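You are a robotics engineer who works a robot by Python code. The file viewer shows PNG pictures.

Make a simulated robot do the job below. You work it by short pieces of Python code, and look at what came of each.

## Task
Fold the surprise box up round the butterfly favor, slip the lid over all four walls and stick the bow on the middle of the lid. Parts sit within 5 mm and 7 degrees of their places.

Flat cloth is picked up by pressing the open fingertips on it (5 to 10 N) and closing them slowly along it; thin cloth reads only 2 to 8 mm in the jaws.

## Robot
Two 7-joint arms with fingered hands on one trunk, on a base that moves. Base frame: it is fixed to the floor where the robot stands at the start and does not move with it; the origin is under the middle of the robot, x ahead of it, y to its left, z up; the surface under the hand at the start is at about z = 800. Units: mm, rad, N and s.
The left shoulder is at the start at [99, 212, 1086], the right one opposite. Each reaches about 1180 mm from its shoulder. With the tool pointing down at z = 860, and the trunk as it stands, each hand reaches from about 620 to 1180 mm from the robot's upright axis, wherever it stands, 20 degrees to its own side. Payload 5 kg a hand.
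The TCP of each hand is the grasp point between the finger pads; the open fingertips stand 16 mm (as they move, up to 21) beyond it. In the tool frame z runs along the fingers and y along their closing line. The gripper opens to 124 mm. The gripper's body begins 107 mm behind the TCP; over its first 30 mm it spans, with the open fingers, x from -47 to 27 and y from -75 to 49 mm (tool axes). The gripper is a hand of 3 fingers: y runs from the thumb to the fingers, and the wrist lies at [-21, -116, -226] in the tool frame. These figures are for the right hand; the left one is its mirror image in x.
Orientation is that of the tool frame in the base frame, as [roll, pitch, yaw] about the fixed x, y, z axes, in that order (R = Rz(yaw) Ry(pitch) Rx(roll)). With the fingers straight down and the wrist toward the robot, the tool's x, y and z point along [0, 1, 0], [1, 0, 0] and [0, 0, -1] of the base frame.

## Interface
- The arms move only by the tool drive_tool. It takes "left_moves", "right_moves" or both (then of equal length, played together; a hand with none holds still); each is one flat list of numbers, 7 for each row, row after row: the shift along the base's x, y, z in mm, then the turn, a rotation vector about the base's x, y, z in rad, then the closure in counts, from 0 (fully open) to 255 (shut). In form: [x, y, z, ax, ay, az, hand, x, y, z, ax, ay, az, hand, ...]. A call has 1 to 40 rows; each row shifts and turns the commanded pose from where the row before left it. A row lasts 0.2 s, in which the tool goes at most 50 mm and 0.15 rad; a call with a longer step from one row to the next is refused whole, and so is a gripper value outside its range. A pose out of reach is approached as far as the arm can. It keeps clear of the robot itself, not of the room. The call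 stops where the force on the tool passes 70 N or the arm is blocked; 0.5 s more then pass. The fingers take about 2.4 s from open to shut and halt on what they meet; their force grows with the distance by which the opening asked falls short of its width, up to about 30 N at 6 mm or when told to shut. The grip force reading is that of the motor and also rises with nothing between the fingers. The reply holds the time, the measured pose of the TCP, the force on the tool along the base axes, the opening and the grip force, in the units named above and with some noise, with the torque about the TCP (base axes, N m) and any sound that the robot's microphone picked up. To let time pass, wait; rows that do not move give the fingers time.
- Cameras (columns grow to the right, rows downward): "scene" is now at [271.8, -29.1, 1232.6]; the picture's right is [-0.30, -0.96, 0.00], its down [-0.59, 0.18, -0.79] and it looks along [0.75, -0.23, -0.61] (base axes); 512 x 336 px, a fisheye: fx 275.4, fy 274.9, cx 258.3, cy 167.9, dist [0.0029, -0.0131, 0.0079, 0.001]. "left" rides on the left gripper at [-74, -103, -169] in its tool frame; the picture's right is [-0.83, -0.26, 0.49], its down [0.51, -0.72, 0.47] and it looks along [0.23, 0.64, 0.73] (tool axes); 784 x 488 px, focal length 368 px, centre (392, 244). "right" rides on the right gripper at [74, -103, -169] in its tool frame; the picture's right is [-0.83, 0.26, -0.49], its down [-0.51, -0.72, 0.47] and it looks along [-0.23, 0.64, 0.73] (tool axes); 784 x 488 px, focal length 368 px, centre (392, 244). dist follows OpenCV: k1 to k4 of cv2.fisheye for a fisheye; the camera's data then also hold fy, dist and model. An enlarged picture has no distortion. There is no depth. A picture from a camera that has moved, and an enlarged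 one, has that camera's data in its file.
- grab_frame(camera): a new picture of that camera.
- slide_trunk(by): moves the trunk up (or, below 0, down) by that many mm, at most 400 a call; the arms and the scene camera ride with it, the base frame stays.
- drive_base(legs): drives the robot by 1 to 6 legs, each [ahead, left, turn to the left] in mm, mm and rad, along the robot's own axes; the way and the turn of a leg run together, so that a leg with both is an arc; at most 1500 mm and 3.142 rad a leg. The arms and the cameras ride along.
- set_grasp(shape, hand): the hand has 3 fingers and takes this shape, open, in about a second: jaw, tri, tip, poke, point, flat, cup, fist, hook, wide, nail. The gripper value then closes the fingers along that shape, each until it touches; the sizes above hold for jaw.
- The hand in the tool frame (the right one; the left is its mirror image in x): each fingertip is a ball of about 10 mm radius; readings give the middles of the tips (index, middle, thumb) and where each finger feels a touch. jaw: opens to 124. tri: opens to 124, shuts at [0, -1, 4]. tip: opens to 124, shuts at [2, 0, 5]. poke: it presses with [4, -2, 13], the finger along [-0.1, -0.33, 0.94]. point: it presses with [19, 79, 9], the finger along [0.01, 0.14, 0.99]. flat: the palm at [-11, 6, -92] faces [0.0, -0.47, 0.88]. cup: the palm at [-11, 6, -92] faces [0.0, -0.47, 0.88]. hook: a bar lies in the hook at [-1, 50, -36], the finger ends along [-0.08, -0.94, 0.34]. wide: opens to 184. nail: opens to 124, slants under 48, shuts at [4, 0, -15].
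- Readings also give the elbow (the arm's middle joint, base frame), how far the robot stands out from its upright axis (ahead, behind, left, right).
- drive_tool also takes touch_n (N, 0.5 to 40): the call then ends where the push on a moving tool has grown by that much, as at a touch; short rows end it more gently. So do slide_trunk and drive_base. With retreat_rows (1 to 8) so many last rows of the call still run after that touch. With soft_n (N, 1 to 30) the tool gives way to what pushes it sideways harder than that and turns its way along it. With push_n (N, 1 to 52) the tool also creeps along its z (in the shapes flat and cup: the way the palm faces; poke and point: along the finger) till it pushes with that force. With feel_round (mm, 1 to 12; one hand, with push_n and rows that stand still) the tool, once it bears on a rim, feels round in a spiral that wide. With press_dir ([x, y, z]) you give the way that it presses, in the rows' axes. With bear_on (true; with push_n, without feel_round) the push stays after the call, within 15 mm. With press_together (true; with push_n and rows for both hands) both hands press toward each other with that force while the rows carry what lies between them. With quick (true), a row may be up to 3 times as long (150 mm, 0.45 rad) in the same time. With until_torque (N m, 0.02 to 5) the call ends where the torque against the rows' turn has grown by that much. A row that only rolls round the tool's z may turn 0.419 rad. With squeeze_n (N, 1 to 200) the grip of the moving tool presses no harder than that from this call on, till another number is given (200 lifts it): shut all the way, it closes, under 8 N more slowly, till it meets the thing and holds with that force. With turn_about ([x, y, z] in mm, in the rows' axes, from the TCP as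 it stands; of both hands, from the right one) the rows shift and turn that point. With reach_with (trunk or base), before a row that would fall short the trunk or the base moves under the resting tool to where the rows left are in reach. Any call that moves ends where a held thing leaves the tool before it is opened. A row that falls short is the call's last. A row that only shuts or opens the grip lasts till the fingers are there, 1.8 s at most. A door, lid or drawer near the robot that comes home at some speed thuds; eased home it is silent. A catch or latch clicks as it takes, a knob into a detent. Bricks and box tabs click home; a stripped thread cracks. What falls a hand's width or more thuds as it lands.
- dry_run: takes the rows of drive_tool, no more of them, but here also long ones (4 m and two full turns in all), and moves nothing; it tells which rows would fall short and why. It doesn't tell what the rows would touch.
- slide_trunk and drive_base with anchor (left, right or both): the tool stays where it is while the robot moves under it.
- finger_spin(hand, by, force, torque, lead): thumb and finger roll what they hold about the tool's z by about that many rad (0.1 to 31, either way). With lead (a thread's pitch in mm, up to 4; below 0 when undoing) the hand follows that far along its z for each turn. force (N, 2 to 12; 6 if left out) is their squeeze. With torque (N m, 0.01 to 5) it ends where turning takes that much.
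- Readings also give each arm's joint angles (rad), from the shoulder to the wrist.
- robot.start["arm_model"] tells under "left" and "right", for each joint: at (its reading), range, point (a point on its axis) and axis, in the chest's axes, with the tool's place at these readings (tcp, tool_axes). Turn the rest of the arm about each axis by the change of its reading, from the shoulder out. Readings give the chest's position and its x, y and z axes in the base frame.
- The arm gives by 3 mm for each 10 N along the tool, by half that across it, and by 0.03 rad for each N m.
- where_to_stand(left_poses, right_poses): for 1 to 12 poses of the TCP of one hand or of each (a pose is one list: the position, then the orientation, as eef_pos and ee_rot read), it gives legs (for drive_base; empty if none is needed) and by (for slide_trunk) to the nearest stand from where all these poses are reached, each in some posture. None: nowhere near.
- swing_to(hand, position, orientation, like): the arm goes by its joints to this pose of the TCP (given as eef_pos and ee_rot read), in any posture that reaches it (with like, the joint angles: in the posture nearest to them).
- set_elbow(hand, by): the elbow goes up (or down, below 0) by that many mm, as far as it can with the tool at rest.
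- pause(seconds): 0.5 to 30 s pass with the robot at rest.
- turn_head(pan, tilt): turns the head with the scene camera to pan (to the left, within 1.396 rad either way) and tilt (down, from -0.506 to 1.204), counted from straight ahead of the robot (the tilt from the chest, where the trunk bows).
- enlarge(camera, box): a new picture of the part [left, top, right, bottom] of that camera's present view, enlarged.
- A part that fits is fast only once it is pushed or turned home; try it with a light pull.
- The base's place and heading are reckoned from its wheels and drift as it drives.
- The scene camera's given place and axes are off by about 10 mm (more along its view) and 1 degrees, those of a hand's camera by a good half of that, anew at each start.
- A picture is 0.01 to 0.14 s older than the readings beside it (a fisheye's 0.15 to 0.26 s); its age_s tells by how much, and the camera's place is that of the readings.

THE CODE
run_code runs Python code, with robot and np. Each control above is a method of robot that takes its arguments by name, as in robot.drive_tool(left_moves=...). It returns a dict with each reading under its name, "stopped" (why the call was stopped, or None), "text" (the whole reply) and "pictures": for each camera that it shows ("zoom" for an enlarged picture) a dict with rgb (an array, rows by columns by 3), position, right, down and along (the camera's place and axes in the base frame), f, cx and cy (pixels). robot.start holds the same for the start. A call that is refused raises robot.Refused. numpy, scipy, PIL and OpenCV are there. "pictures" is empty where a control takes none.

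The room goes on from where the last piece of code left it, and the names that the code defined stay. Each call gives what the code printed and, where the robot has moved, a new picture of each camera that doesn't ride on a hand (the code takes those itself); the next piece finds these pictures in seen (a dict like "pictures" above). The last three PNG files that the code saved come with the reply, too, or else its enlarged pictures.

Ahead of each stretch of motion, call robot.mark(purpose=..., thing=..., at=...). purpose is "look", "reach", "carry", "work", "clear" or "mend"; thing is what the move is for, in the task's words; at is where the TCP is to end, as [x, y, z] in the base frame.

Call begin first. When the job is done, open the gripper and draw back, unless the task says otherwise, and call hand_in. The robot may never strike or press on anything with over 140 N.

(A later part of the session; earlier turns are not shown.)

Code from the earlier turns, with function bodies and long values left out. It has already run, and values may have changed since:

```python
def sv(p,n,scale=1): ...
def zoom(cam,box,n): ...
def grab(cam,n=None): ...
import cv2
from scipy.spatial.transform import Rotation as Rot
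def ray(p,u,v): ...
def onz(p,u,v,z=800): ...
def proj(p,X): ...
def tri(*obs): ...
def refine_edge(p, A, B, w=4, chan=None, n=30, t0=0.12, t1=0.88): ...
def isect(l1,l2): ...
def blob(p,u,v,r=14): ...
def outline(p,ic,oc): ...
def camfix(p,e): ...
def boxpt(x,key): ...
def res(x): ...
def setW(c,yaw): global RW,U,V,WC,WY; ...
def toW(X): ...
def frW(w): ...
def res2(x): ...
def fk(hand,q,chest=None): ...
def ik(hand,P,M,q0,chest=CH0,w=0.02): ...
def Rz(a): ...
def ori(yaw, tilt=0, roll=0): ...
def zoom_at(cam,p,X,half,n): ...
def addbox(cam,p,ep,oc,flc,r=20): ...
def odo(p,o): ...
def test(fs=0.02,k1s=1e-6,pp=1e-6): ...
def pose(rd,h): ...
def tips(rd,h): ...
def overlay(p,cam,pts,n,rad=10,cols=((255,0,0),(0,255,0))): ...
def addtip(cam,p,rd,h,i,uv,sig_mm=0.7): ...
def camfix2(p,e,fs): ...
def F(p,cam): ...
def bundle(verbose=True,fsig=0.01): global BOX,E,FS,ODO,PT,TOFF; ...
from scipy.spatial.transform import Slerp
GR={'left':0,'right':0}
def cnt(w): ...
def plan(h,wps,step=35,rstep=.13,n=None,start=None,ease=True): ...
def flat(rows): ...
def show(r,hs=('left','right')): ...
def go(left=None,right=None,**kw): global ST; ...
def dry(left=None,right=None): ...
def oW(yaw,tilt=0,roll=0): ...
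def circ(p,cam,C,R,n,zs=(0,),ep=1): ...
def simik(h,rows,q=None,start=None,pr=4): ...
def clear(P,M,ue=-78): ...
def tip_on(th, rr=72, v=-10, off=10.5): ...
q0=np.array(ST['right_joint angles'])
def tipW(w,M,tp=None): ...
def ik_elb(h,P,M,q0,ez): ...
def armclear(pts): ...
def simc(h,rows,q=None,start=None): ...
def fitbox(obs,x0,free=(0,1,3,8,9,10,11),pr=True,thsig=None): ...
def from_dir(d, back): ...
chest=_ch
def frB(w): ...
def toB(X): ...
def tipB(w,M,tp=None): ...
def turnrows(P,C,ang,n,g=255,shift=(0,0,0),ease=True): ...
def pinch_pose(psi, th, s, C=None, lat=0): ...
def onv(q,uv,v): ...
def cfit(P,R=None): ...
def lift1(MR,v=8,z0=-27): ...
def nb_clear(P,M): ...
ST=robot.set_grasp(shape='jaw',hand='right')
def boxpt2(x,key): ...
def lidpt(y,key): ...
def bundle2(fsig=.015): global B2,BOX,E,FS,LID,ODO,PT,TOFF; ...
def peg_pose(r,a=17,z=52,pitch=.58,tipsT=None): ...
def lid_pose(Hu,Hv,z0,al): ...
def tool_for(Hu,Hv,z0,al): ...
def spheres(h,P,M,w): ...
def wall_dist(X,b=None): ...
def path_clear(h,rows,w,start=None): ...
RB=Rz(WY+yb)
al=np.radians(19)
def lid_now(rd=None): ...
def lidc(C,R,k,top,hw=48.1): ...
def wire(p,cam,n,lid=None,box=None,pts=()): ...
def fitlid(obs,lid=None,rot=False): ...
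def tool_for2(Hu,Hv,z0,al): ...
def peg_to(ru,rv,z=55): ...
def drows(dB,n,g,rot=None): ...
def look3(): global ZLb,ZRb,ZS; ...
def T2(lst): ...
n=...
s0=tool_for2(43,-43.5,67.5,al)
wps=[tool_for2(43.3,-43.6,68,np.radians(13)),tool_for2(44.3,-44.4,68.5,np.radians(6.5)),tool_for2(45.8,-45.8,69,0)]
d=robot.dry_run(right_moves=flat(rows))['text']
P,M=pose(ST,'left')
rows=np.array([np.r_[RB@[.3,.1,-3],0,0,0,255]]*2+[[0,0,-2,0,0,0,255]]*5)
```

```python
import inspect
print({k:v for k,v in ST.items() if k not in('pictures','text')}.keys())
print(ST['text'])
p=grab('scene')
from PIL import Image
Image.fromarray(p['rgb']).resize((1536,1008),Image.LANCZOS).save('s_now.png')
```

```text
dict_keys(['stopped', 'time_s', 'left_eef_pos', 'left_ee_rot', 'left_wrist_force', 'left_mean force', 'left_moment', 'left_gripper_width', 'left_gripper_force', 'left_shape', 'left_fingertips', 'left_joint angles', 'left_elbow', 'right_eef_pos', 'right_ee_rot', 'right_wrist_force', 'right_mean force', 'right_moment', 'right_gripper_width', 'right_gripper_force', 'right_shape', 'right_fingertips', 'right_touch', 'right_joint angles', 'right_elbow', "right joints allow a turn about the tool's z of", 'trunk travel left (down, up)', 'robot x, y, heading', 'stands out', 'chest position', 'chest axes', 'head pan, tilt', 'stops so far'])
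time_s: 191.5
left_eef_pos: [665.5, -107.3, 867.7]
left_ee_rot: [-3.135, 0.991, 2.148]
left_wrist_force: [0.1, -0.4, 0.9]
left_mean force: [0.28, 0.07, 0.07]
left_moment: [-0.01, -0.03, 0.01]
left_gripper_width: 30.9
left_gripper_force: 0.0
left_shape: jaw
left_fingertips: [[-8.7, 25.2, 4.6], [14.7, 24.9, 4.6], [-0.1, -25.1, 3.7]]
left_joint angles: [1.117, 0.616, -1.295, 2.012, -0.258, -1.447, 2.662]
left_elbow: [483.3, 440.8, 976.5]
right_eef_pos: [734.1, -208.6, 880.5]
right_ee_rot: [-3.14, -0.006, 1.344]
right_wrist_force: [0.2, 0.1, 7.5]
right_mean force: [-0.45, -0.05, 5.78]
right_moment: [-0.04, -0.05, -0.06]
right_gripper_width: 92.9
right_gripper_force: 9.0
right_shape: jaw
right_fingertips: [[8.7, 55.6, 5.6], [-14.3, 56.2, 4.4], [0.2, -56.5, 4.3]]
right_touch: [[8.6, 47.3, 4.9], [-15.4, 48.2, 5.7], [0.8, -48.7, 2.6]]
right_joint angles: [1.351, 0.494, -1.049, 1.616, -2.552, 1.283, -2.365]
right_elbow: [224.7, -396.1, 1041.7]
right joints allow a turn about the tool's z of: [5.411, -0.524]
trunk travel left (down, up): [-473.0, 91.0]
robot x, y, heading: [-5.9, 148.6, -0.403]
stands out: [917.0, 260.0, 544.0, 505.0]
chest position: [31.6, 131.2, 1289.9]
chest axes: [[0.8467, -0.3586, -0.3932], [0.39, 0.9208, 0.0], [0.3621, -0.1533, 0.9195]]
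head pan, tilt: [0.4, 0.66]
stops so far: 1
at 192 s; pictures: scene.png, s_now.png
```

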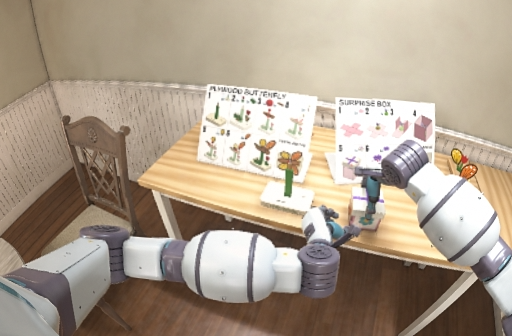

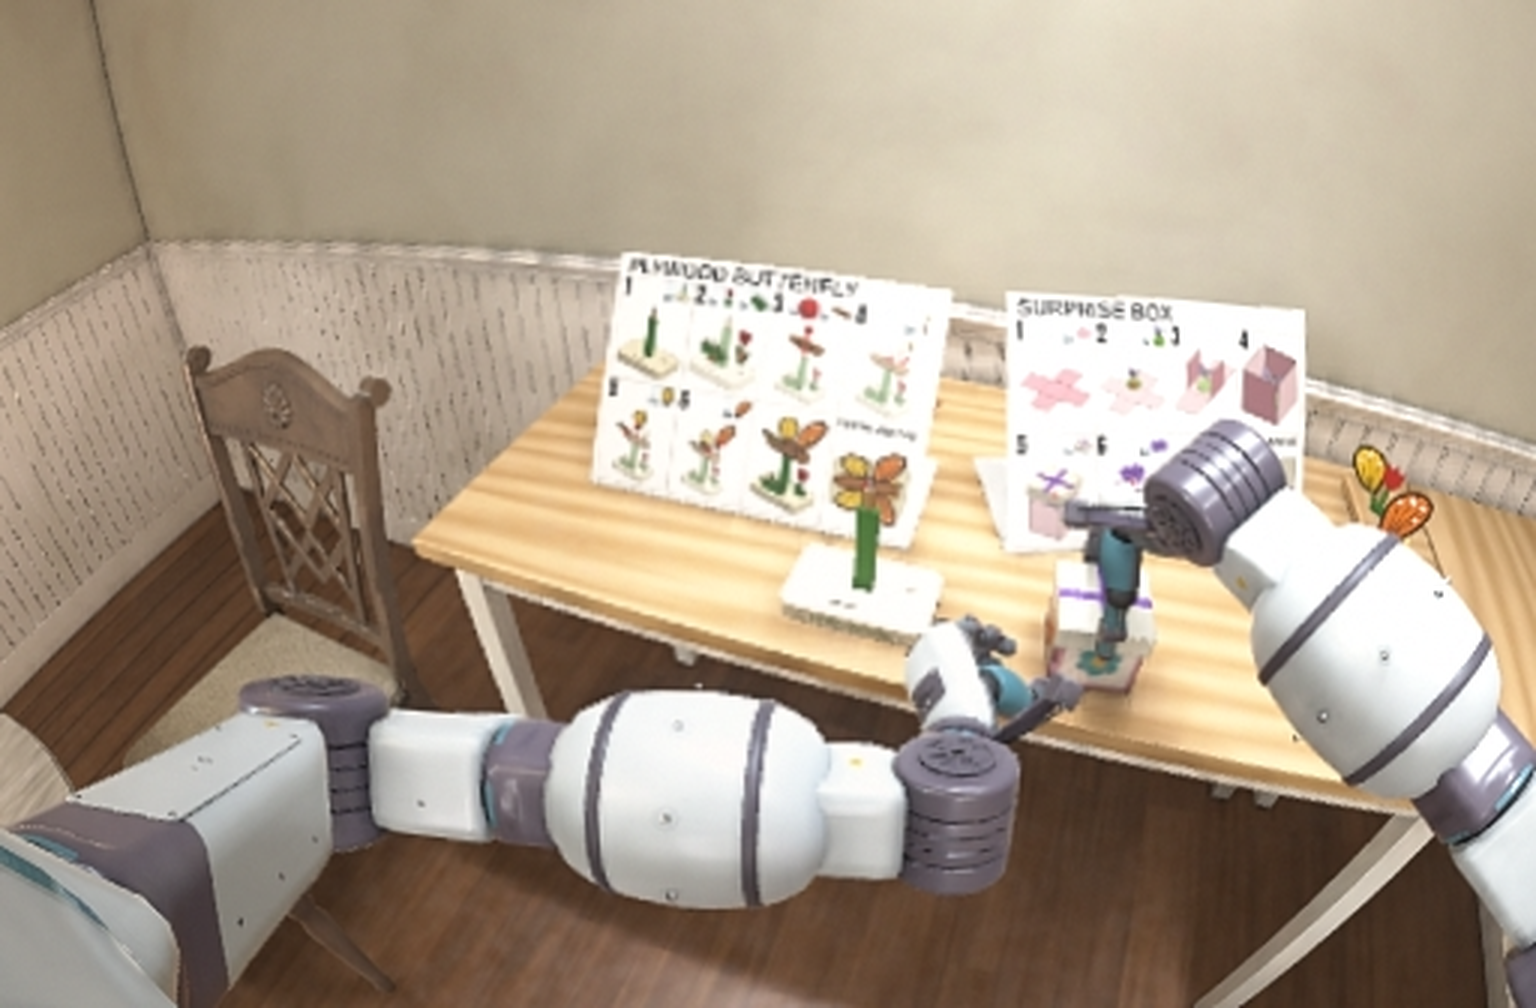

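```python
P,M=pose(ST,'right')
robot.mark(purpose='clear',thing='lid',at=[float(x) for x in P+[0,0,70]])
g=cnt(120)
rows=np.array([[0,0,0,0,0,0,g]],float)
go(right=rows)
print(ST['right_gripper_width'],ST['right_fingertips'],ST.get('right_touch'))
```

```text
t 197.5 stopped None
right W [ 7.494 12.4   78.768] rot [-3.14, -0.006, 1.344] F [-0.2, -0.2, -0.1] M [0.0, -0.01, -0.02] w 114.1 g 0.0 elbowW [-390.964 -357.587  238.968] q [1.353, 0.494, -1.049, 1.618, -2.55, 1.285, -2.365]
   tips [[9.1, 68.8, 3.8], [-15.6, 70.0, 5.4], [0.3, -71.1, 1.8]] W [[73.8, 32.9, 74.9], [79.1, 8.8, 73.2], [-62.7, 0.8, 77.1]]
  > right joints allow a turn about the tool's z of: [5.411, -0.524]
  > stops so far: 1
114.1 [[9.1, 68.8, 3.8], [-15.6, 70.0, 5.4], [0.3, -71.1, 1.8]] None
at 198 s; pictures: scene
```

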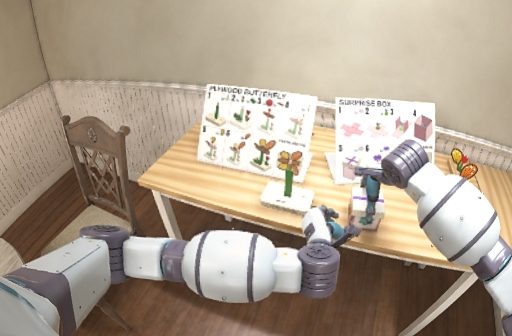

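```python
P,M=pose(ST,'right')
tgt=frW([8,12,200])
rows=plan('right',[(tgt,M,None)],step=30)
print(simc('right',rows)[:2])
robot.mark(purpose='clear',thing='lid',at=[float(x) for x in tgt])
go(right=rows)
RL=grab('right','r_lid'); LL=grab('left','l_lid')
```

```text
([215, 223, 231, 240, 250, 255], np.float64(0.0))
t 199.2 stopped None
right W [  8.878  10.377 195.268] rot [-3.131, -0.004, 1.343] F [-0.4, 0.3, 0.4] M [-0.04, 0.02, 0.01] w 114.1 g 0.0 elbowW [-361.879 -362.912  290.368] q [1.485, 0.497, -1.0, 1.677, -2.435, 1.447, -2.379]
   tips [[9.1, 68.8, 3.8], [-15.6, 70.0, 5.4], [0.3, -71.1, 1.8]] W [[75.2, 30.8, 190.8], [80.4, 6.6, 189.1], [-61.3, -1.1, 194.2]]
  > right joints allow a turn about the tool's z of: [5.585, -0.524]
  > stops so far: 1
at 199 s; pictures: scene, r_lid.png, l_lid.png
```

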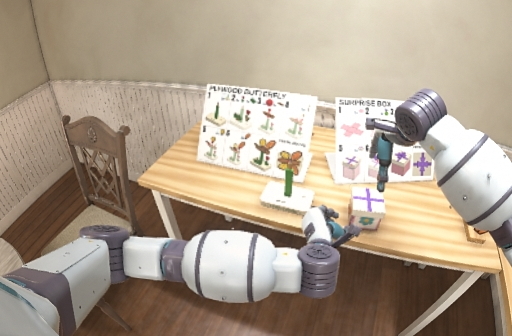

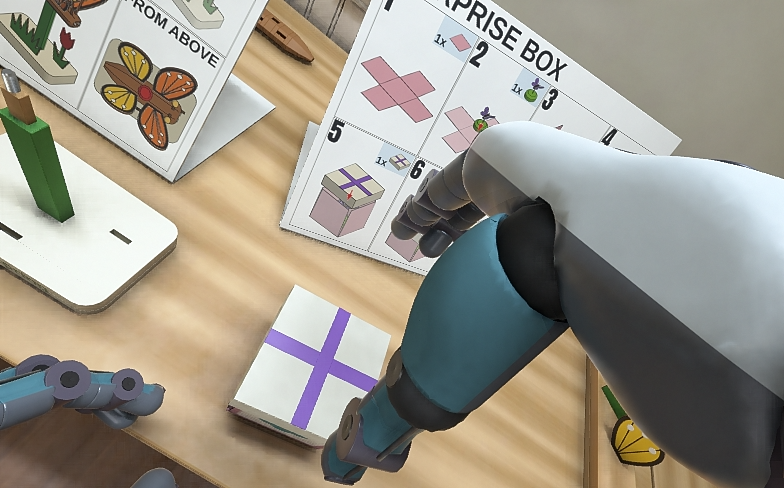

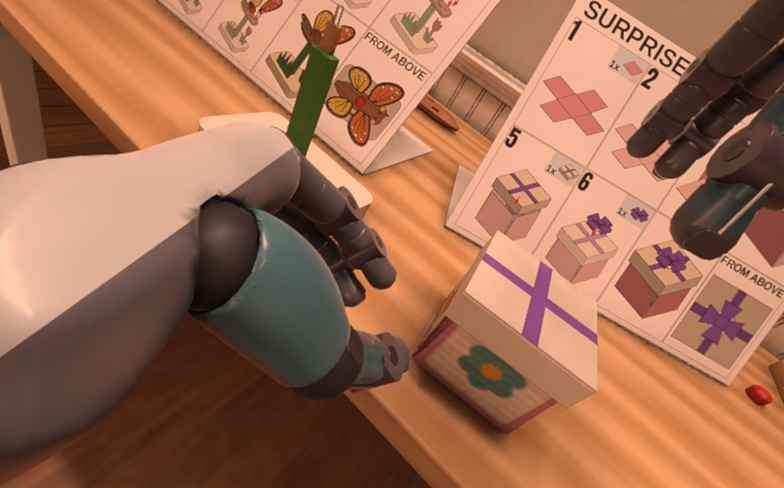

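```python
zl=zoom('left',[400,220,620,440],'zl_lid')
zr=zoom('right',[215,270,415,470],'zr_lid')
zb=zoom('left',[540,190,784,400],'zl_bow')
print(zl['rgb'].shape,zr['rgb'].shape)
```

```text
(488, 784, 3) (488, 784, 3)
at 199 s; pictures: zl_lid.png, zr_lid.png, zl_bow.png
```

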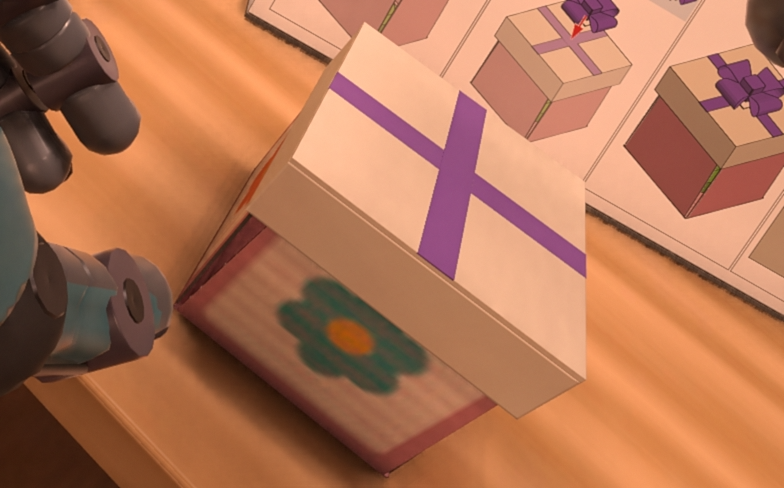

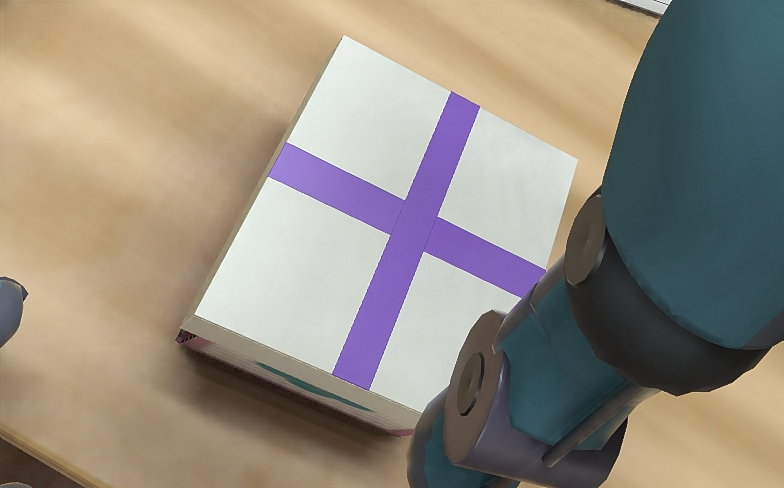

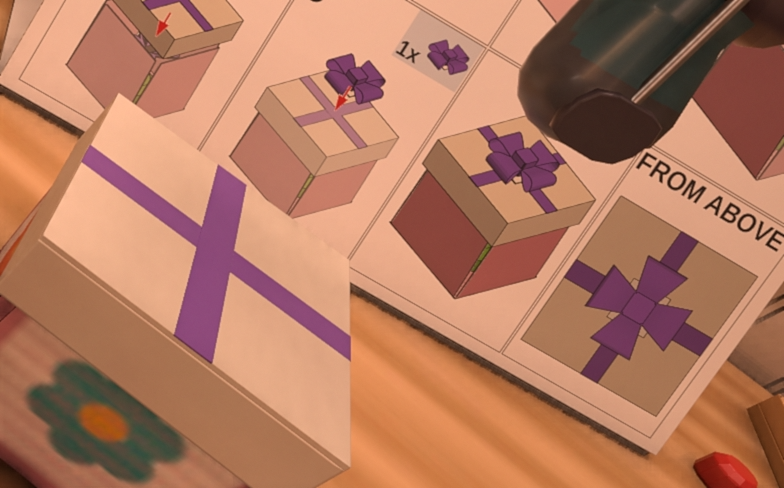

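```python
fl=F(zl,'left');fr=F(zr,'right')
cs={'farleft':((365,22),(344,36)),'nearleft':((294,158),(196,314)),'farright':((585,180),(578,159)),'centre':((458,175),(414,226))}
for k,(a,b) in cs.items():
    X,e=tri((fl,*a),(fr,*b));print(k,toW(X).round(1),toB(X).round(1),e)
for z in(84.5,):
  print('left cam',[toW(onz(fl,*q,WC[2]+z)).round(1) for q in[(365,22),(294,158),(585,180),(586,378),(458,175)]])
  print('right cam',[toW(onz(fr,*q,WC[2]+z)).round(1) for q in[(344,36),(196,314),(578,159),(414,226)]])
print(toW(seen['scene']['position']))
print(ST['stands out'])
```

```text
farleft [46.8 65.6 86.5] [44.6 48.7 86.5] [0.3, 0.3]
nearleft [-47.2  49.   86.4] [-50.9  48.7  86.4] [0.5, 0.5]
farright [ 63.5 -28.7  87.2] [ 44.5 -47.1  87.2] [0.1, 0.1]
centre [ 8.5  9.4 85.3] [-2.9  0.1 85.3] [0.2, 0.2]
left cam [array([50.9, 66.2, 84.5]), array([-44.7,  49.5,  84.5]), array([ 69.3, -30.1,  84.5]), array([-27.1, -46.2,  84.5]), array([10. ,  9. , 84.5])]
right cam [array([47.9, 65.4, 84.5]), array([-46.8,  48.4,  84.5]), array([ 65. , -29.7,  84.5]), array([ 8.8,  9.4, 84.5])]
[-605.594   92.593  640.568]
[921.0, 260.0, 544.0, 507.0]
at 199 s; pictures: none, as the robot has not moved
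```

```python
pics={}
def scan(name,o,d=0):
    if isinstance(o,dict):
        if 'rgb' in o and 'position' in o: pics.setdefault(id(o['rgb']),(name,o))
        elif d<2:
            for k,v in o.items(): scan(f'{name}.{k}',v,d+1)
    elif isinstance(o,(list,tuple)) and d<2 and len(o)<50:
        for i,v in enumerate(o): scan(f'{name}[{i}]',v,d+1)
for k,v in list(globals().items()):
    if k not in('pics',) and not k.startswith('__'): scan(k,v)
scan('start',robot.start)
print(len(pics))
us=np.arange(-120,620,3.);vs=np.arange(950,-650,-3.)
UU,VV=np.meshgrid(us[::-1],vs,indexing='ij')
G=np.stack([UU,VV,np.full_like(UU,5)],-1).reshape(-1,3)@RW.T+WC
def projN(p,X):
    d=X-np.array(p['position']);c=np.stack([d@np.array(p['right']),d@np.array(p['down']),d@np.array(p['along'])],-1)
    ok=c[:,2]>1
    xy=c[:,:2]/np.maximum(c[:,2:],1)
    if p.get('model')=='fisheye':
        K=np.array([[p['f'],0,p['cx']],[0,p['fy'],p['cy']],[0,0,1.]])
        uv=cv2.fisheye.distortPoints(xy[None],K,np.array(p['dist'],float))[0]
    else: uv=xy*p['f']+[p['cx'],p['cy']]
    return uv,ok
seenmap=np.zeros(len(G));col=np.zeros((len(G),3),np.uint8)
for nm,p in pics.values():
    if np.array(p['position'])[2]<830: continue
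    uv,ok=projN(p,G);H,Wd=p['rgb'].shape[:2]
    ok&=(uv[:,0]>=0)&(uv[:,0]<Wd-1)&(uv[:,1]>=0)&(uv[:,1]<H-1)
    c=np.zeros((len(G),3));c[ok]=p['rgb'][uv[ok,1].astype(int),uv[ok,0].astype(int)]
    hsv=cv2.cvtColor(c.astype(np.uint8)[None],cv2.COLOR_RGB2HSV)[0].astype(float)
    isleft=abs(np.median(p['rgb'][...,0].astype(float)/(p['rgb'][...,2]+1.)))>1.75
    if isleft: continue
    wood=ok&(hsv[:,0]>=13)&(hsv[:,0]<=22)&(hsv[:,1]>80)&(hsv[:,2]>150)
    seenmap+=wood;col[wood]=c[wood]
im=col.reshape(UU.shape+(3,)).copy()
im=cv2.resize(im,None,fx=2.5,fy=2.5,interpolation=cv2.INTER_NEAREST)
for u in range(-100,601,100):
    y=int((us[-1]-u)/3*2.5);cv2.line(im,(0,y),(im.shape[1],y),(0,120,255),1);cv2.putText(im,str(u),(2,y-2),0,.45,(255,255,255),1)
for v in range(-600,901,100):
    x=int((vs[0]-v)/3*2.5);cv2.line(im,(x,0),(x,im.shape[0]),(0,120,255),1);cv2.putText(im,str(v),(x+2,12),0,.45,(255,255,255),1)
Image.fromarray(im).save('map.png')
print([n for n,p in pics.values()])
```

```text
99
['seen.scene', 'p', 'L0', 'R0', 'S0', 'Zs', 'Zr', 'Zl', 'S1', 'Z1a', 'Z1b', 'Z1c', 'za', 'zb', 'zc', 'Z1d', 'fl', 'Zfr', 'Zfl', 'Zlid', 'Zlidr', 'Zsh', 'zr', 'S2', 'Z2a', 'Z2f', 'Z2c', 'S3', 'L1', 'R1', 'Z3a', 'ZL1', 'ZR1', 'Z3f', 'ZtR', 'ZtL', 'ZtS', 'TIP[6][1]', 'TIP[8][1]', 'TIP[9][1]', 'TIP[12][1]', 'L2', 'ZL2', 'S4', 'Z4b', 'S5', 'Z5', 'L3', 'Z5c', 'Z6', 'L4', 'R2', 'L5', 'Za', 'Zb', 'Zc', 'ZL', 'ZR', 'ZS', 'R3', 'obs[0][1]', 'obs[4][1]', 'R4', 'Zq', 'Zq2', 'S8', 'obs2[0][1]', 'Zb1', 'Zb2', 'L6', 'ZLb', 'ZLc', 'L7', 'zs', 'L8', 'ZLf', 'L9', 'L10', 'L11', 'Zt', 'R5', 'ZRl', 'ZSl', 'O2[5][1]', 'O2[19][1]', 'O2[28][1]', 'O3[20][1]', 'R6', 'L12', 'ZRb', 'ZRl3', 'L13', 'R7', 'ob[0][1]', 'ob[5][1]', 'RL', 'LL', 'start.pictures.right', 'start.pictures.left']
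at 199 s; pictures: map.png
```

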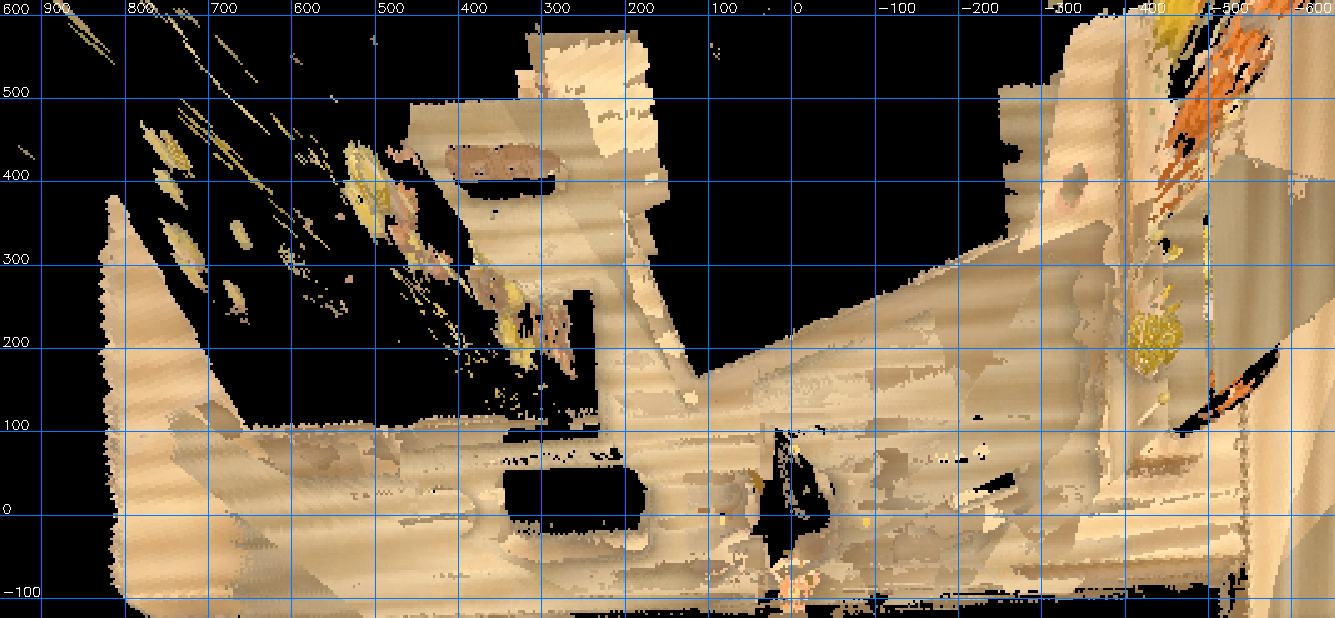

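```python
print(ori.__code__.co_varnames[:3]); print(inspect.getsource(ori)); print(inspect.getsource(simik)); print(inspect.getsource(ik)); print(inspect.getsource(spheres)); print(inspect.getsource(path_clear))
print([j['range'] for j in robot.start['arm_model']['left']['joints']] if 'joints' in robot.start['arm_model']['left'] else robot.start['arm_model']['left'])
# sheet top corners
Sn=seen['scene']
fs=F(Sn,'scene');fr0=F(RL,'right');fl0=F(LL,'left')
X,e=tri((fs,435,103.5),(fr0,683,139));print('SUR top right',toW(X),e)
X,e=tri((fs,336,97.5),(fl0,583,-8));print('SUR top left~',toW(X),e)
print(toW(onz(fs,336,97.5,WC[2]+275)),toW(onz(fs,317,96,WC[2]+275)),toW(onz(fs,207.5,84.5,WC[2]+275)))
print('plate corner',toW(onz(fr0,275,108,802)),toW(onz(fl0,431,153,802)),'foot',toW(onz(fr0,173,182,802)),'sur plate',toW(onz(fr0,309,122,802)),toW(onz(fl0,459,165,802)),toW(onz(fr0,279,228,802)))
```

```text
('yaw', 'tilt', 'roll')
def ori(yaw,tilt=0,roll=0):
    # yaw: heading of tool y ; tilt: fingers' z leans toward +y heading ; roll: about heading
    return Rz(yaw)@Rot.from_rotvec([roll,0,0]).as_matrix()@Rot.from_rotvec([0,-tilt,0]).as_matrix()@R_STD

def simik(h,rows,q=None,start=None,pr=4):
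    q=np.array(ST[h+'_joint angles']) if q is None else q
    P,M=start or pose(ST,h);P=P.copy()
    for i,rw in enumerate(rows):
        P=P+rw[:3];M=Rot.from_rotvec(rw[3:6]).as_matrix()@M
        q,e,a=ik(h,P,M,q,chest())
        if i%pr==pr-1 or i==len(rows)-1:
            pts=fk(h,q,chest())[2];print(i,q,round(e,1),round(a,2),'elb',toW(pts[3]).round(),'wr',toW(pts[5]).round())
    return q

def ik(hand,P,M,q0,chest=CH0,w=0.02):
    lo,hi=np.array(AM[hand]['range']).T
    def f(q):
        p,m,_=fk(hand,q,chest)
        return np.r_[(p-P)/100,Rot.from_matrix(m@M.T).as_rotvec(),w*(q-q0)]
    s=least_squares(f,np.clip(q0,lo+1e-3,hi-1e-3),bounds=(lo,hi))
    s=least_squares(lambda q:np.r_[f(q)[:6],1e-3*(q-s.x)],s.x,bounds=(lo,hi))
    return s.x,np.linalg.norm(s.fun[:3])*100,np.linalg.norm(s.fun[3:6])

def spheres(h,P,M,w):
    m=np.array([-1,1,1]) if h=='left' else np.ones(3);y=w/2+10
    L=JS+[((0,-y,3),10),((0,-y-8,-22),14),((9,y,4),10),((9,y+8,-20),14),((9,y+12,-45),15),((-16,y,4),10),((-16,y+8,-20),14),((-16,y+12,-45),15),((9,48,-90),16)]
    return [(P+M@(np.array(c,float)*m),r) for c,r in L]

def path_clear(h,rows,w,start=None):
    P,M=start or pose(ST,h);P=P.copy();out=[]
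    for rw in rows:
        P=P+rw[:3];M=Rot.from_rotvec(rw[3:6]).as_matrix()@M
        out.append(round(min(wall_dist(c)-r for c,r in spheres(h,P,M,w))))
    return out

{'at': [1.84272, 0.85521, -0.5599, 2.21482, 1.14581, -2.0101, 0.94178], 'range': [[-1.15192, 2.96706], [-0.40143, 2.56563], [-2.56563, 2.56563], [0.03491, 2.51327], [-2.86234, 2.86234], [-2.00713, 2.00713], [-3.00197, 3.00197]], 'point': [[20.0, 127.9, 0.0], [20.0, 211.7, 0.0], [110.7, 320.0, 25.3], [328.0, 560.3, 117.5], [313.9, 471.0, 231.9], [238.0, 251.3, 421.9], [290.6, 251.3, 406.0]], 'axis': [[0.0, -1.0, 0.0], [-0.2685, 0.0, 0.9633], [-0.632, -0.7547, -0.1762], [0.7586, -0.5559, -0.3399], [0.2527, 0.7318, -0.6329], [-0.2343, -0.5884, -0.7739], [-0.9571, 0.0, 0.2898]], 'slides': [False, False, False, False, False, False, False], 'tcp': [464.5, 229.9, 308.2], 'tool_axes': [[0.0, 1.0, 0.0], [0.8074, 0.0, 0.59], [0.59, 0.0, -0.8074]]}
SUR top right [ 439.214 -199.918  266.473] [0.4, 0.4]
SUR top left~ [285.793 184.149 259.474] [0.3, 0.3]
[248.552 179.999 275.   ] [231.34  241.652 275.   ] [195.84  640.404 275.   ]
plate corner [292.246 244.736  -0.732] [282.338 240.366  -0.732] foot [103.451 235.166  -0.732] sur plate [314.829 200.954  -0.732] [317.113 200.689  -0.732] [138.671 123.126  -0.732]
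at 199 s; pictures: none, as the robot has not moved
```

```python
from matplotlib.path import Path as MP
maskL=MP([(0,165),(190,128),(272,120),(348,183),(400,280),(415,385),(320,404),(190,325),(95,442),(0,488)])
CAM={'left':(np.array([-74,-103,-169.]),np.array([[-.83,-.26,.49],[.51,-.72,.47],[.23,.64,.73]])),'right':(np.array([74,-103,-169.]),np.array([[-.83,.26,-.49],[-.51,-.72,.47],[-.23,.64,.73]]))}
SH=[np.array([(138,123,0),(316,-260,0),(439,-200,266),(261,183,266)],float),np.array([(104,235,0),(78,656,0),(215,665,266),(241,244,266)],float)]
def occl(o,X):
    r=np.zeros(len(X),bool)
    for s in SH:
        a=s[1]-s[0];b=s[3]-s[0];n=np.cross(a,b);d=X-o
        t=((s[0]-o)@n)/(d@n);Q=o+d*t[:,None]-s[0]
        ab=np.linalg.lstsq(np.c_[a,b],Q.T,rcond=None)[0]
        r|=(t>0)&(t<1)&(ab>=0).all(0)&(ab<=1).all(0)
    return r
reg=[]
for u in range(280,520,15):
    for v in range(-250,790,15):
        if v<160 and (u-315)*.904+(v-200)*.427>25: reg.append((u,v,15,0))
        if v>440 and u>300: reg.append((u,v,15,1))
reg=np.array(reg,float);print((reg[:,3]==0).sum(),(reg[:,3]==1).sum())
def cover(h,Pw,M):
    Mw=RW.T@M;o=Pw+Mw@CAM[h][0];A=CAM[h][1]@Mw.T
    c=(reg[:,:3]-o)@A.T;uv=c[:,:2]/np.maximum(c[:,2:],1)*368+[392,244]
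    ok=(c[:,2]>0)&(uv[:,0]>0)&(uv[:,0]<784)&(uv[:,1]>0)&(uv[:,1]<488)
    uvm=uv.copy()
    if h=='right':uvm[:,0]=784-uvm[:,0]
    ok&=~maskL.contains_points(uvm)&~occl(o,reg[:,:3])
    return ok[reg[:,3]==0].mean(),ok[reg[:,3]==1].mean()
res=[]
q0=np.array(ST['left_joint angles'])
for u in(200,260,320):
  for v in(250,350,450):
    for z in(360,450,550):
      for yaw in(-.9,-.6,-.3,0,.3,.6):
        for tl in(-.3,0,.3):
            c=cover('left',np.array([u,v,z],float),oW(yaw,tl));res.append((sum(c),c,u,v,z,yaw,tl))
res.sort(key=lambda r:-r[0])
n=0
for r in res[:70]:
    q,e,a=ik('left',frW(r[2:5]),oW(r[5],r[6]),q0,chest())
    if e<2 and a<.02: print(np.round(r[1],2),r[2:],q.round(2));n+=1
    if n>20:break
```

```text
Traceback (most recent call last):
  File "code136", line 1, in <module>
    from matplotlib.path import Path as MP
ModuleNotFoundError: No module named 'matplotlib'
at 199 s; pictures: none, as the robot has not moved
```

```python
mk=np.zeros((488,784),np.uint8);cv2.fillPoly(mk,[np.array([(0,165),(190,128),(272,120),(348,183),(400,280),(415,385),(320,404),(190,325),(95,442),(0,488)])],1)
CAM={'left':(np.array([-74,-103,-169.]),np.array([[-.83,-.26,.49],[.51,-.72,.47],[.23,.64,.73]])),'right':(np.array([74,-103,-169.]),np.array([[-.83,.26,-.49],[-.51,-.72,.47],[-.23,.64,.73]]))}
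SH=[np.array([(138,123,0),(316,-260,0),(439,-200,266),(261,183,266)],float),np.array([(104,235,0),(78,656,0),(215,665,266),(241,244,266)],float)]
def occl(o,X):
    r=np.zeros(len(X),bool)
    for s in SH:
        a=s[1]-s[0];b=s[3]-s[0];n=np.cross(a,b);d=X-o
        t=((s[0]-o)@n)/(d@n);Q=o+d*t[:,None]-s[0]
        ab=np.linalg.lstsq(np.c_[a,b],Q.T,rcond=None)[0]
        r|=(t>0)&(t<1)&(ab>=0).all(0)&(ab<=1).all(0)
    return r
reg=[]
for u in range(280,520,15):
    for v in range(-250,790,15):
        if v<160 and (u-315)*.904+(v-200)*.427>25: reg.append((u,v,15,0))
        if v>440 and u>300: reg.append((u,v,15,1))
reg=np.array(reg,float);print((reg[:,3]==0).sum(),(reg[:,3]==1).sum())
def cover(h,Pw,M):
    Mw=RW.T@M;o=Pw+Mw@CAM[h][0];A=CAM[h][1]@Mw.T
    c=(reg[:,:3]-o)@A.T;uv=c[:,:2]/np.maximum(c[:,2:],1)*368+[392,244]
    ok=(c[:,2]>0)&(uv[:,0]>0)&(uv[:,0]<783)&(uv[:,1]>0)&(uv[:,1]<487)
    uvm=np.clip(uv,0,[783,487]).astype(int)
    if h=='right':uvm[:,0]=783-uvm[:,0]
    ok&=(mk[uvm[:,1],uvm[:,0]]==0)&~occl(o,reg[:,:3])
    return ok[reg[:,3]==0].mean(),ok[reg[:,3]==1].mean()
res=[]
q0=np.array(ST['left_joint angles'])
for u in(200,260,320):
  for v in(250,350,450):
    for z in(360,450,550):
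      for yaw in(-1.5,-1.2,-.9,-.6,-.3,0,.3,.6):
        for tl in(-.3,0,.3):
            c=cover('left',np.array([u,v,z],float),oW(yaw,tl));res.append((sum(c),c,u,v,z,yaw,tl))
res.sort(key=lambda r:-r[0])
n=0
for r in res[:120]:
    q,e,a=ik('left',frW(r[2:5]),oW(r[5],r[6]),q0,chest())
    if e<2 and a<.02: print(np.round(r[1],2),r[2:],q.round(2));n+=1
    if n>20:break
print([(np.round(r[1],2),r[2:]) for r in res[:8]])
```

```text
108 322
[1.   0.72] (200, 350, 550, -0.3, 0) [ 2.12  0.31 -0.64  0.5   0.88 -1.48 -0.24]
[1.  0.7] (200, 450, 550, 0, 0) [ 2.14  0.38 -0.7   0.48  0.78 -1.45 -0.05]
[0.82 0.86] (260, 250, 550, 0.3, 0.3) [ 2.07  0.28 -1.01  0.8   0.59 -1.31  0.69]
[1.   0.67] (260, 250, 450, 0, 0) [ 2.07  0.13 -0.74  0.36  0.7  -1.28  0.13]
[1.   0.62] (260, 350, 450, 0, 0) [ 2.13  0.17 -0.67  0.16  0.7  -1.2  -0.07]
[0.97 0.62] (200, 250, 550, -0.3, 0) [ 2.09  0.24 -0.7   0.61  0.88 -1.49 -0.09]
[0.89 0.69] (200, 350, 550, 0, 0.3) [ 1.97  0.57 -0.91  1.1   0.86 -1.27  0.38]
[0.77 0.8 ] (200, 450, 550, 0, 0.3) [ 1.96  0.63 -0.83  1.01  0.91 -1.24  0.2 ]
[1.   0.56] (200, 450, 450, -0.3, 0) [ 1.97  0.44 -0.63  0.58  0.94 -1.42 -0.34]
[1.   0.55] (200, 350, 550, 0, 0) [ 2.09  0.35 -0.77  0.66  0.81 -1.5   0.13]
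[1.   0.52] (260, 350, 360, -0.3, 0) [ 2.03  0.2  -0.57  0.16  0.83 -1.15 -0.44]
[1.   0.51] (200, 350, 450, -0.3, 0) [ 1.93  0.41 -0.71  0.76  0.96 -1.43 -0.14]
[0.86 0.64] (260, 250, 360, 0, 0) [ 1.91  0.21 -0.83  0.57  0.75 -1.25  0.23]
[1.  0.5] (260, 350, 360, 0, 0) [ 1.92  0.29 -0.77  0.5   0.78 -1.23  0.08]
[0.98 0.51] (200, 250, 550, 0, 0) [ 2.08  0.26 -0.81  0.71  0.79 -1.52  0.27]
[0.91 0.57] (260, 350, 450, 0, 0.3) [ 1.9   0.5  -0.94  0.93  0.84 -1.08  0.33]
[1.   0.48] (200, 450, 450, 0, 0) [ 1.95  0.5  -0.77  0.74  0.87 -1.41  0.07]
[1.   0.47] (200, 450, 550, -0.3, 0.3) [ 1.94  0.57 -0.61  0.85  1.05 -1.28 -0.23]
[0.66 0.81] (260, 250, 450, 0.3, 0.3) [ 1.95  0.35 -1.09  0.94  0.58 -1.26  0.81]
[0.75 0.7 ] (200, 450, 450, 0, 0.3) [ 1.83  0.71 -0.9   1.13  0.93 -1.12  0.29]
[0.93 0.51] (200, 450, 450, -0.3, 0.3) [ 1.78  0.64 -0.65  0.99  1.1  -1.17 -0.19]
[(array([1.  , 0.89]), (260, 450, 550, -0.3, 0)), (array([1.  , 0.86]), (320, 350, 550, 0, 0)), (array([1.  , 0.85]), (320, 450, 550, -0.6, -0.3)), (array([0.99, 0.83]), (260, 450, 550, 0, 0)), (array([1.  , 0.82]), (200, 450, 550, -0.3, 0)), (array([1.  , 0.81]), (320, 450, 550, -0.9, -0.3)), (array([0.87, 0.93]), (320, 450, 550, 0, 0)), (array([1.  , 0.79]), (260, 450, 450, -0.3, 0))]
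at 199 s; pictures: none, as the robot has not moved
```

```python
P,M=pose(ST,'left')
Mt=oW(-.1,0)
sl=Slerp([0,1],Rot.from_matrix([M,Mt]))
wps=[(frW([-125,160,150]),sl(.25).as_matrix(),None),(frW([-105,280,300]),sl(.65).as_matrix(),None),(frW([50,330,415]),sl(.95).as_matrix(),None),(frW([240,330,450]),Mt,None)]
rowsL=plan('left',wps,step=42)
print(len(rowsL));simik('left',rowsL,pr=2)
PR,MR=pose(ST,'right');sr=spheres('right',PR,MR,114)
Pp,Mp=P.copy(),M.copy();o=[]
for rw in rowsL:
    Pp=Pp+rw[:3];Mp=Rot.from_rotvec(rw[3:6]).as_matrix()@Mp
    s=spheres('left',Pp,Mp,31)
    d1=min(np.linalg.norm(c-c2)-r-r2 for c,r in s for c2,r2 in sr)
    d2=min(np.linalg.norm(toW(c)-[1,256,min(165,toW(c)[2])])-r-15 for c,r in s)
    o.append((round(d1),round(d2)))
print(o)
print(dry(rowsL,None))
```

```text
18
1 [ 1.198  0.767 -1.291  2.152 -0.094 -1.413  2.482] 0.0 0.0 elb [-481.  573.  227.] wr [-333.  156.  229.]
3 [ 1.334  0.946 -1.268  2.272  0.174 -1.34   2.222] 0.0 0.0 elb [-498.  634.  303.] wr [-333.  223.  312.]
5 [ 1.5    1.108 -1.223  2.289  0.517 -1.235  1.876] 0.0 0.0 elb [-528.  679.  378.] wr [-313.  292.  402.]
7 [ 1.664  1.141 -1.186  2.181  0.843 -1.221  1.459] 0.0 0.0 elb [-527.  687.  421.] wr [-268.  335.  487.]
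9 [ 1.796  1.053 -1.17   1.977  1.038 -1.282  1.121] 0.0 0.0 elb [-486.  665.  445.] wr [-197.  349.  558.]
11 [ 1.908  0.918 -1.177  1.685  1.155 -1.341  0.773] 0.0 0.0 elb [-433.  625.  471.] wr [-108.  364.  618.]
13 [ 1.976  0.778 -1.192  1.387  1.193 -1.348  0.525] 0.0 0.0 elb [-386.  577.  492.] wr [-26. 374. 650.]
15 [ 2.037  0.588 -1.202  1.013  1.204 -1.31   0.317] 0.0 0.0 elb [-336.  503.  517.] wr [ 58. 371. 669.]
17 [ 2.103  0.352 -1.197  0.536  1.225 -1.239  0.065] 0.0 0.0 elb [-296.  398.  550.] wr [127. 363. 675.]
[(126, 122), (133, 111), (129, 102), (132, 97), (143, 97), (159, 103), (176, 118), (185, 134), (187, 150), (197, 171), (217, 195), (242, 217), (261, 236), (280, 255), (300, 276), (318, 299), (337, 324), (347, 337)]
every row is in reach
left fingertips at the last pose, as now bent (base frame): [[1089.0, -24.0, 1248.0], [1101.0, -3.0, 1248.0], [1049.0, 8.0, 1249.0]]
None
at 199 s; pictures: scene
```

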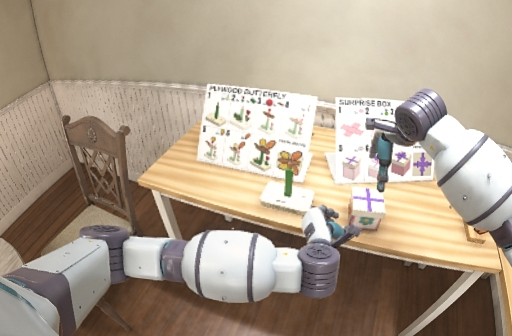

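```python
ims=[]
for nm in ['S0','S1','S2','S3','S4','S5']:
    ims.append(globals()[nm]['rgb'])
im=np.vstack([np.hstack(ims[:3]),np.hstack(ims[3:])]);Image.fromarray(im).save('old_s.png')
ims=[globals()[nm]['rgb'] for nm in ['R0','R1','R2','R5']]
im=np.vstack([np.hstack(ims[:2]),np.hstack(ims[2:])]);Image.fromarray(im).save('old_r.png')
```

```text
at 199 s; pictures: old_s.png, old_r.png
```

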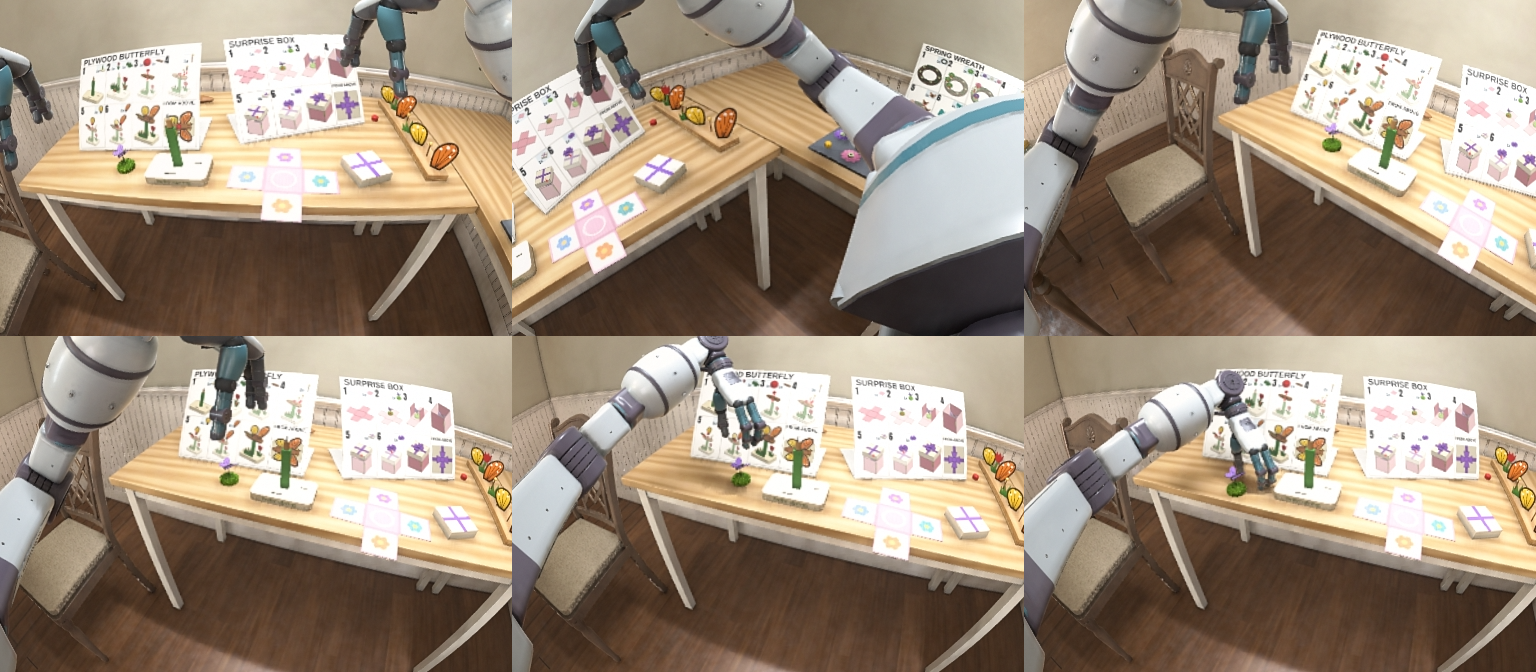

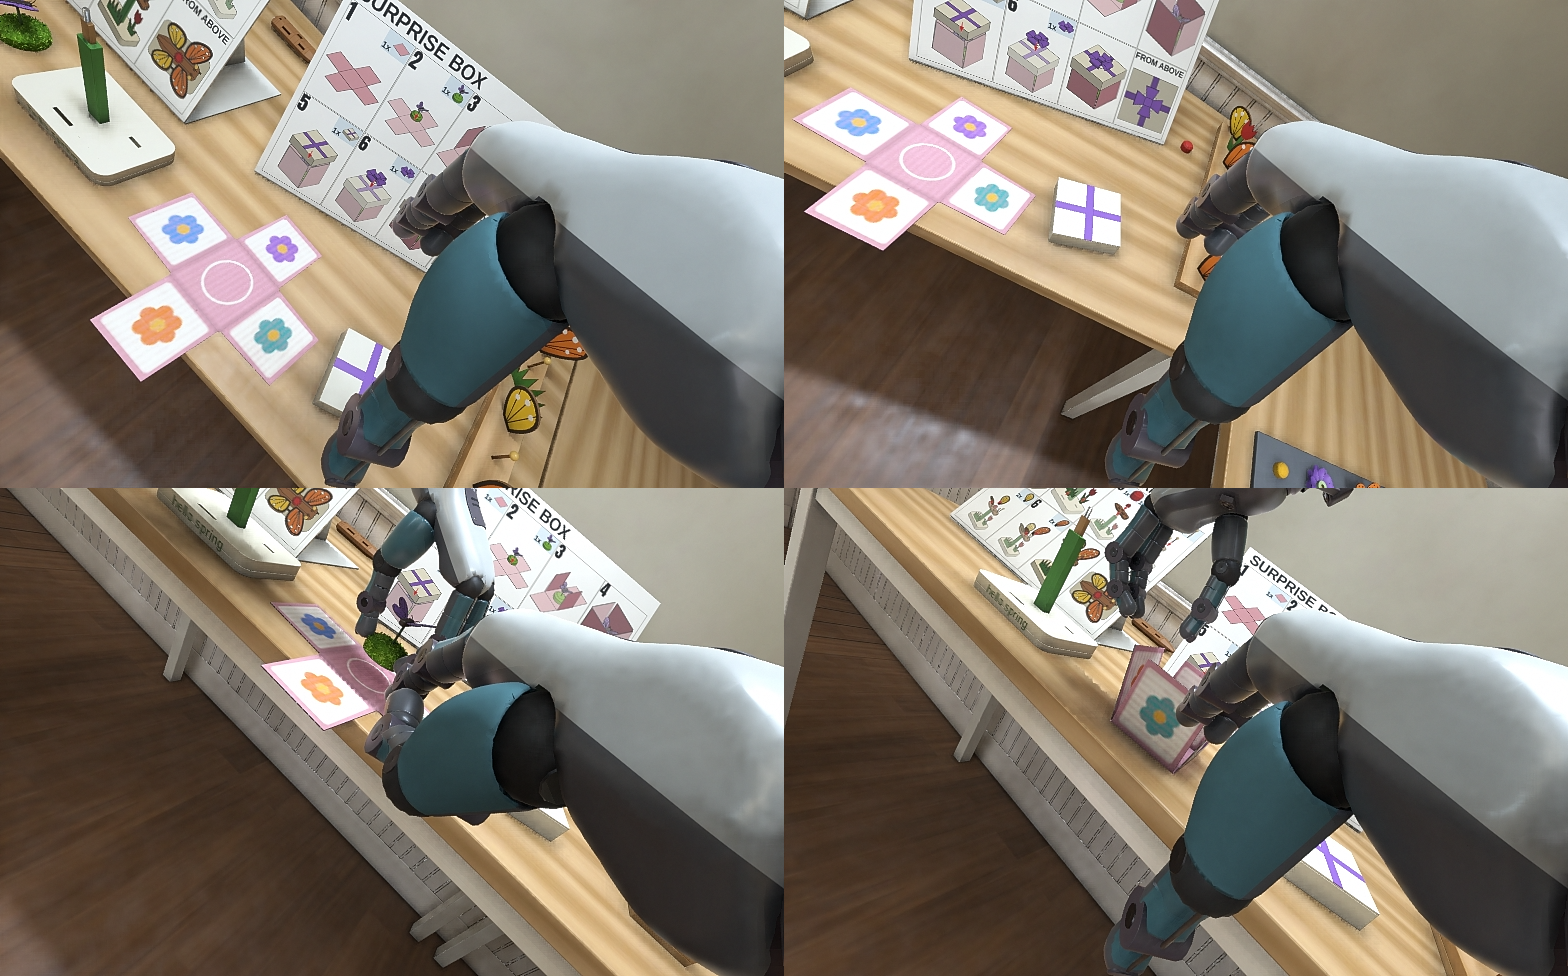

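```python
robot.mark(purpose='look',thing='bow',at=[float(x) for x in frW([240,330,450])])
go(left=rowsL)
LB=grab('left','l_behind')
```

```text
t 203.9 stopped None
left W [240.687 327.404 448.568] rot [-3.138, 0.003, 1.08] F [0.8, 0.9, -0.1] M [-0.03, 0.0, 0.01] w 30.9 g 0.1 elbowW [-295.194  396.754  552.468] q [2.096, 0.351, -1.201, 0.538, 1.223, -1.237, 0.072]
   tips [[-8.7, 25.2, 4.6], [14.7, 24.9, 4.6], [-0.1, -25.1, 3.7]] W [[264.9, 316.3, 443.9], [266.9, 339.6, 443.8], [215.7, 329.7, 445.0]]
  > left joints allow a turn about the tool's z of: [0.175, -0.873]
  > stops so far: 1
at 204 s; pictures: scene, l_behind.png
```

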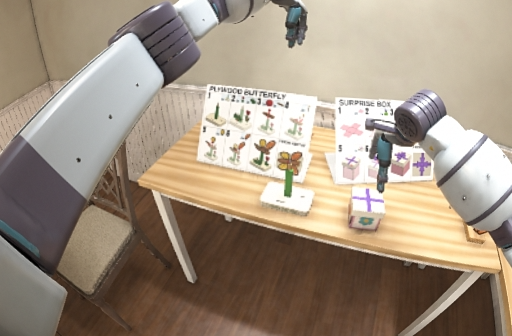

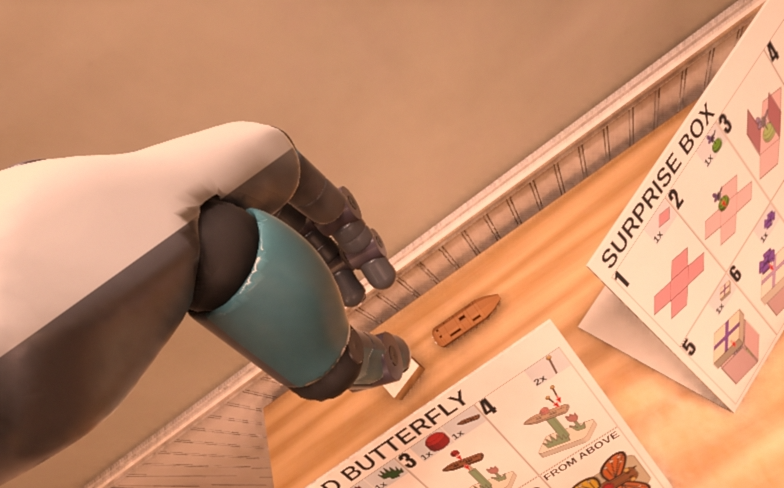

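```python
zb1=zoom('left',[330,310,480,430],'zb1')
fb=F(LB,'left')
for q in[(412,358),(424,368),(401,400),(385,390),(433,335),(500,298)]:print(q,toW(onz(fb,*q,802)).round(),toW(onz(fb,*q,822)).round())
```

```text
(412, 358) [415. 470.  -1.] [406. 464.  19.]
(424, 368) [386. 457.  -1.] [378. 450.  19.]
(401, 400) [358. 521.  -1.] [351. 512.  19.]
(385, 390) [390. 544.  -1.] [381. 535.  19.]
(433, 335) [431. 414.  -1.] [421. 409.  19.]
(500, 298) [422. 273.  -1.] [412. 272.  19.]
at 204 s; pictures: zb1.png
```

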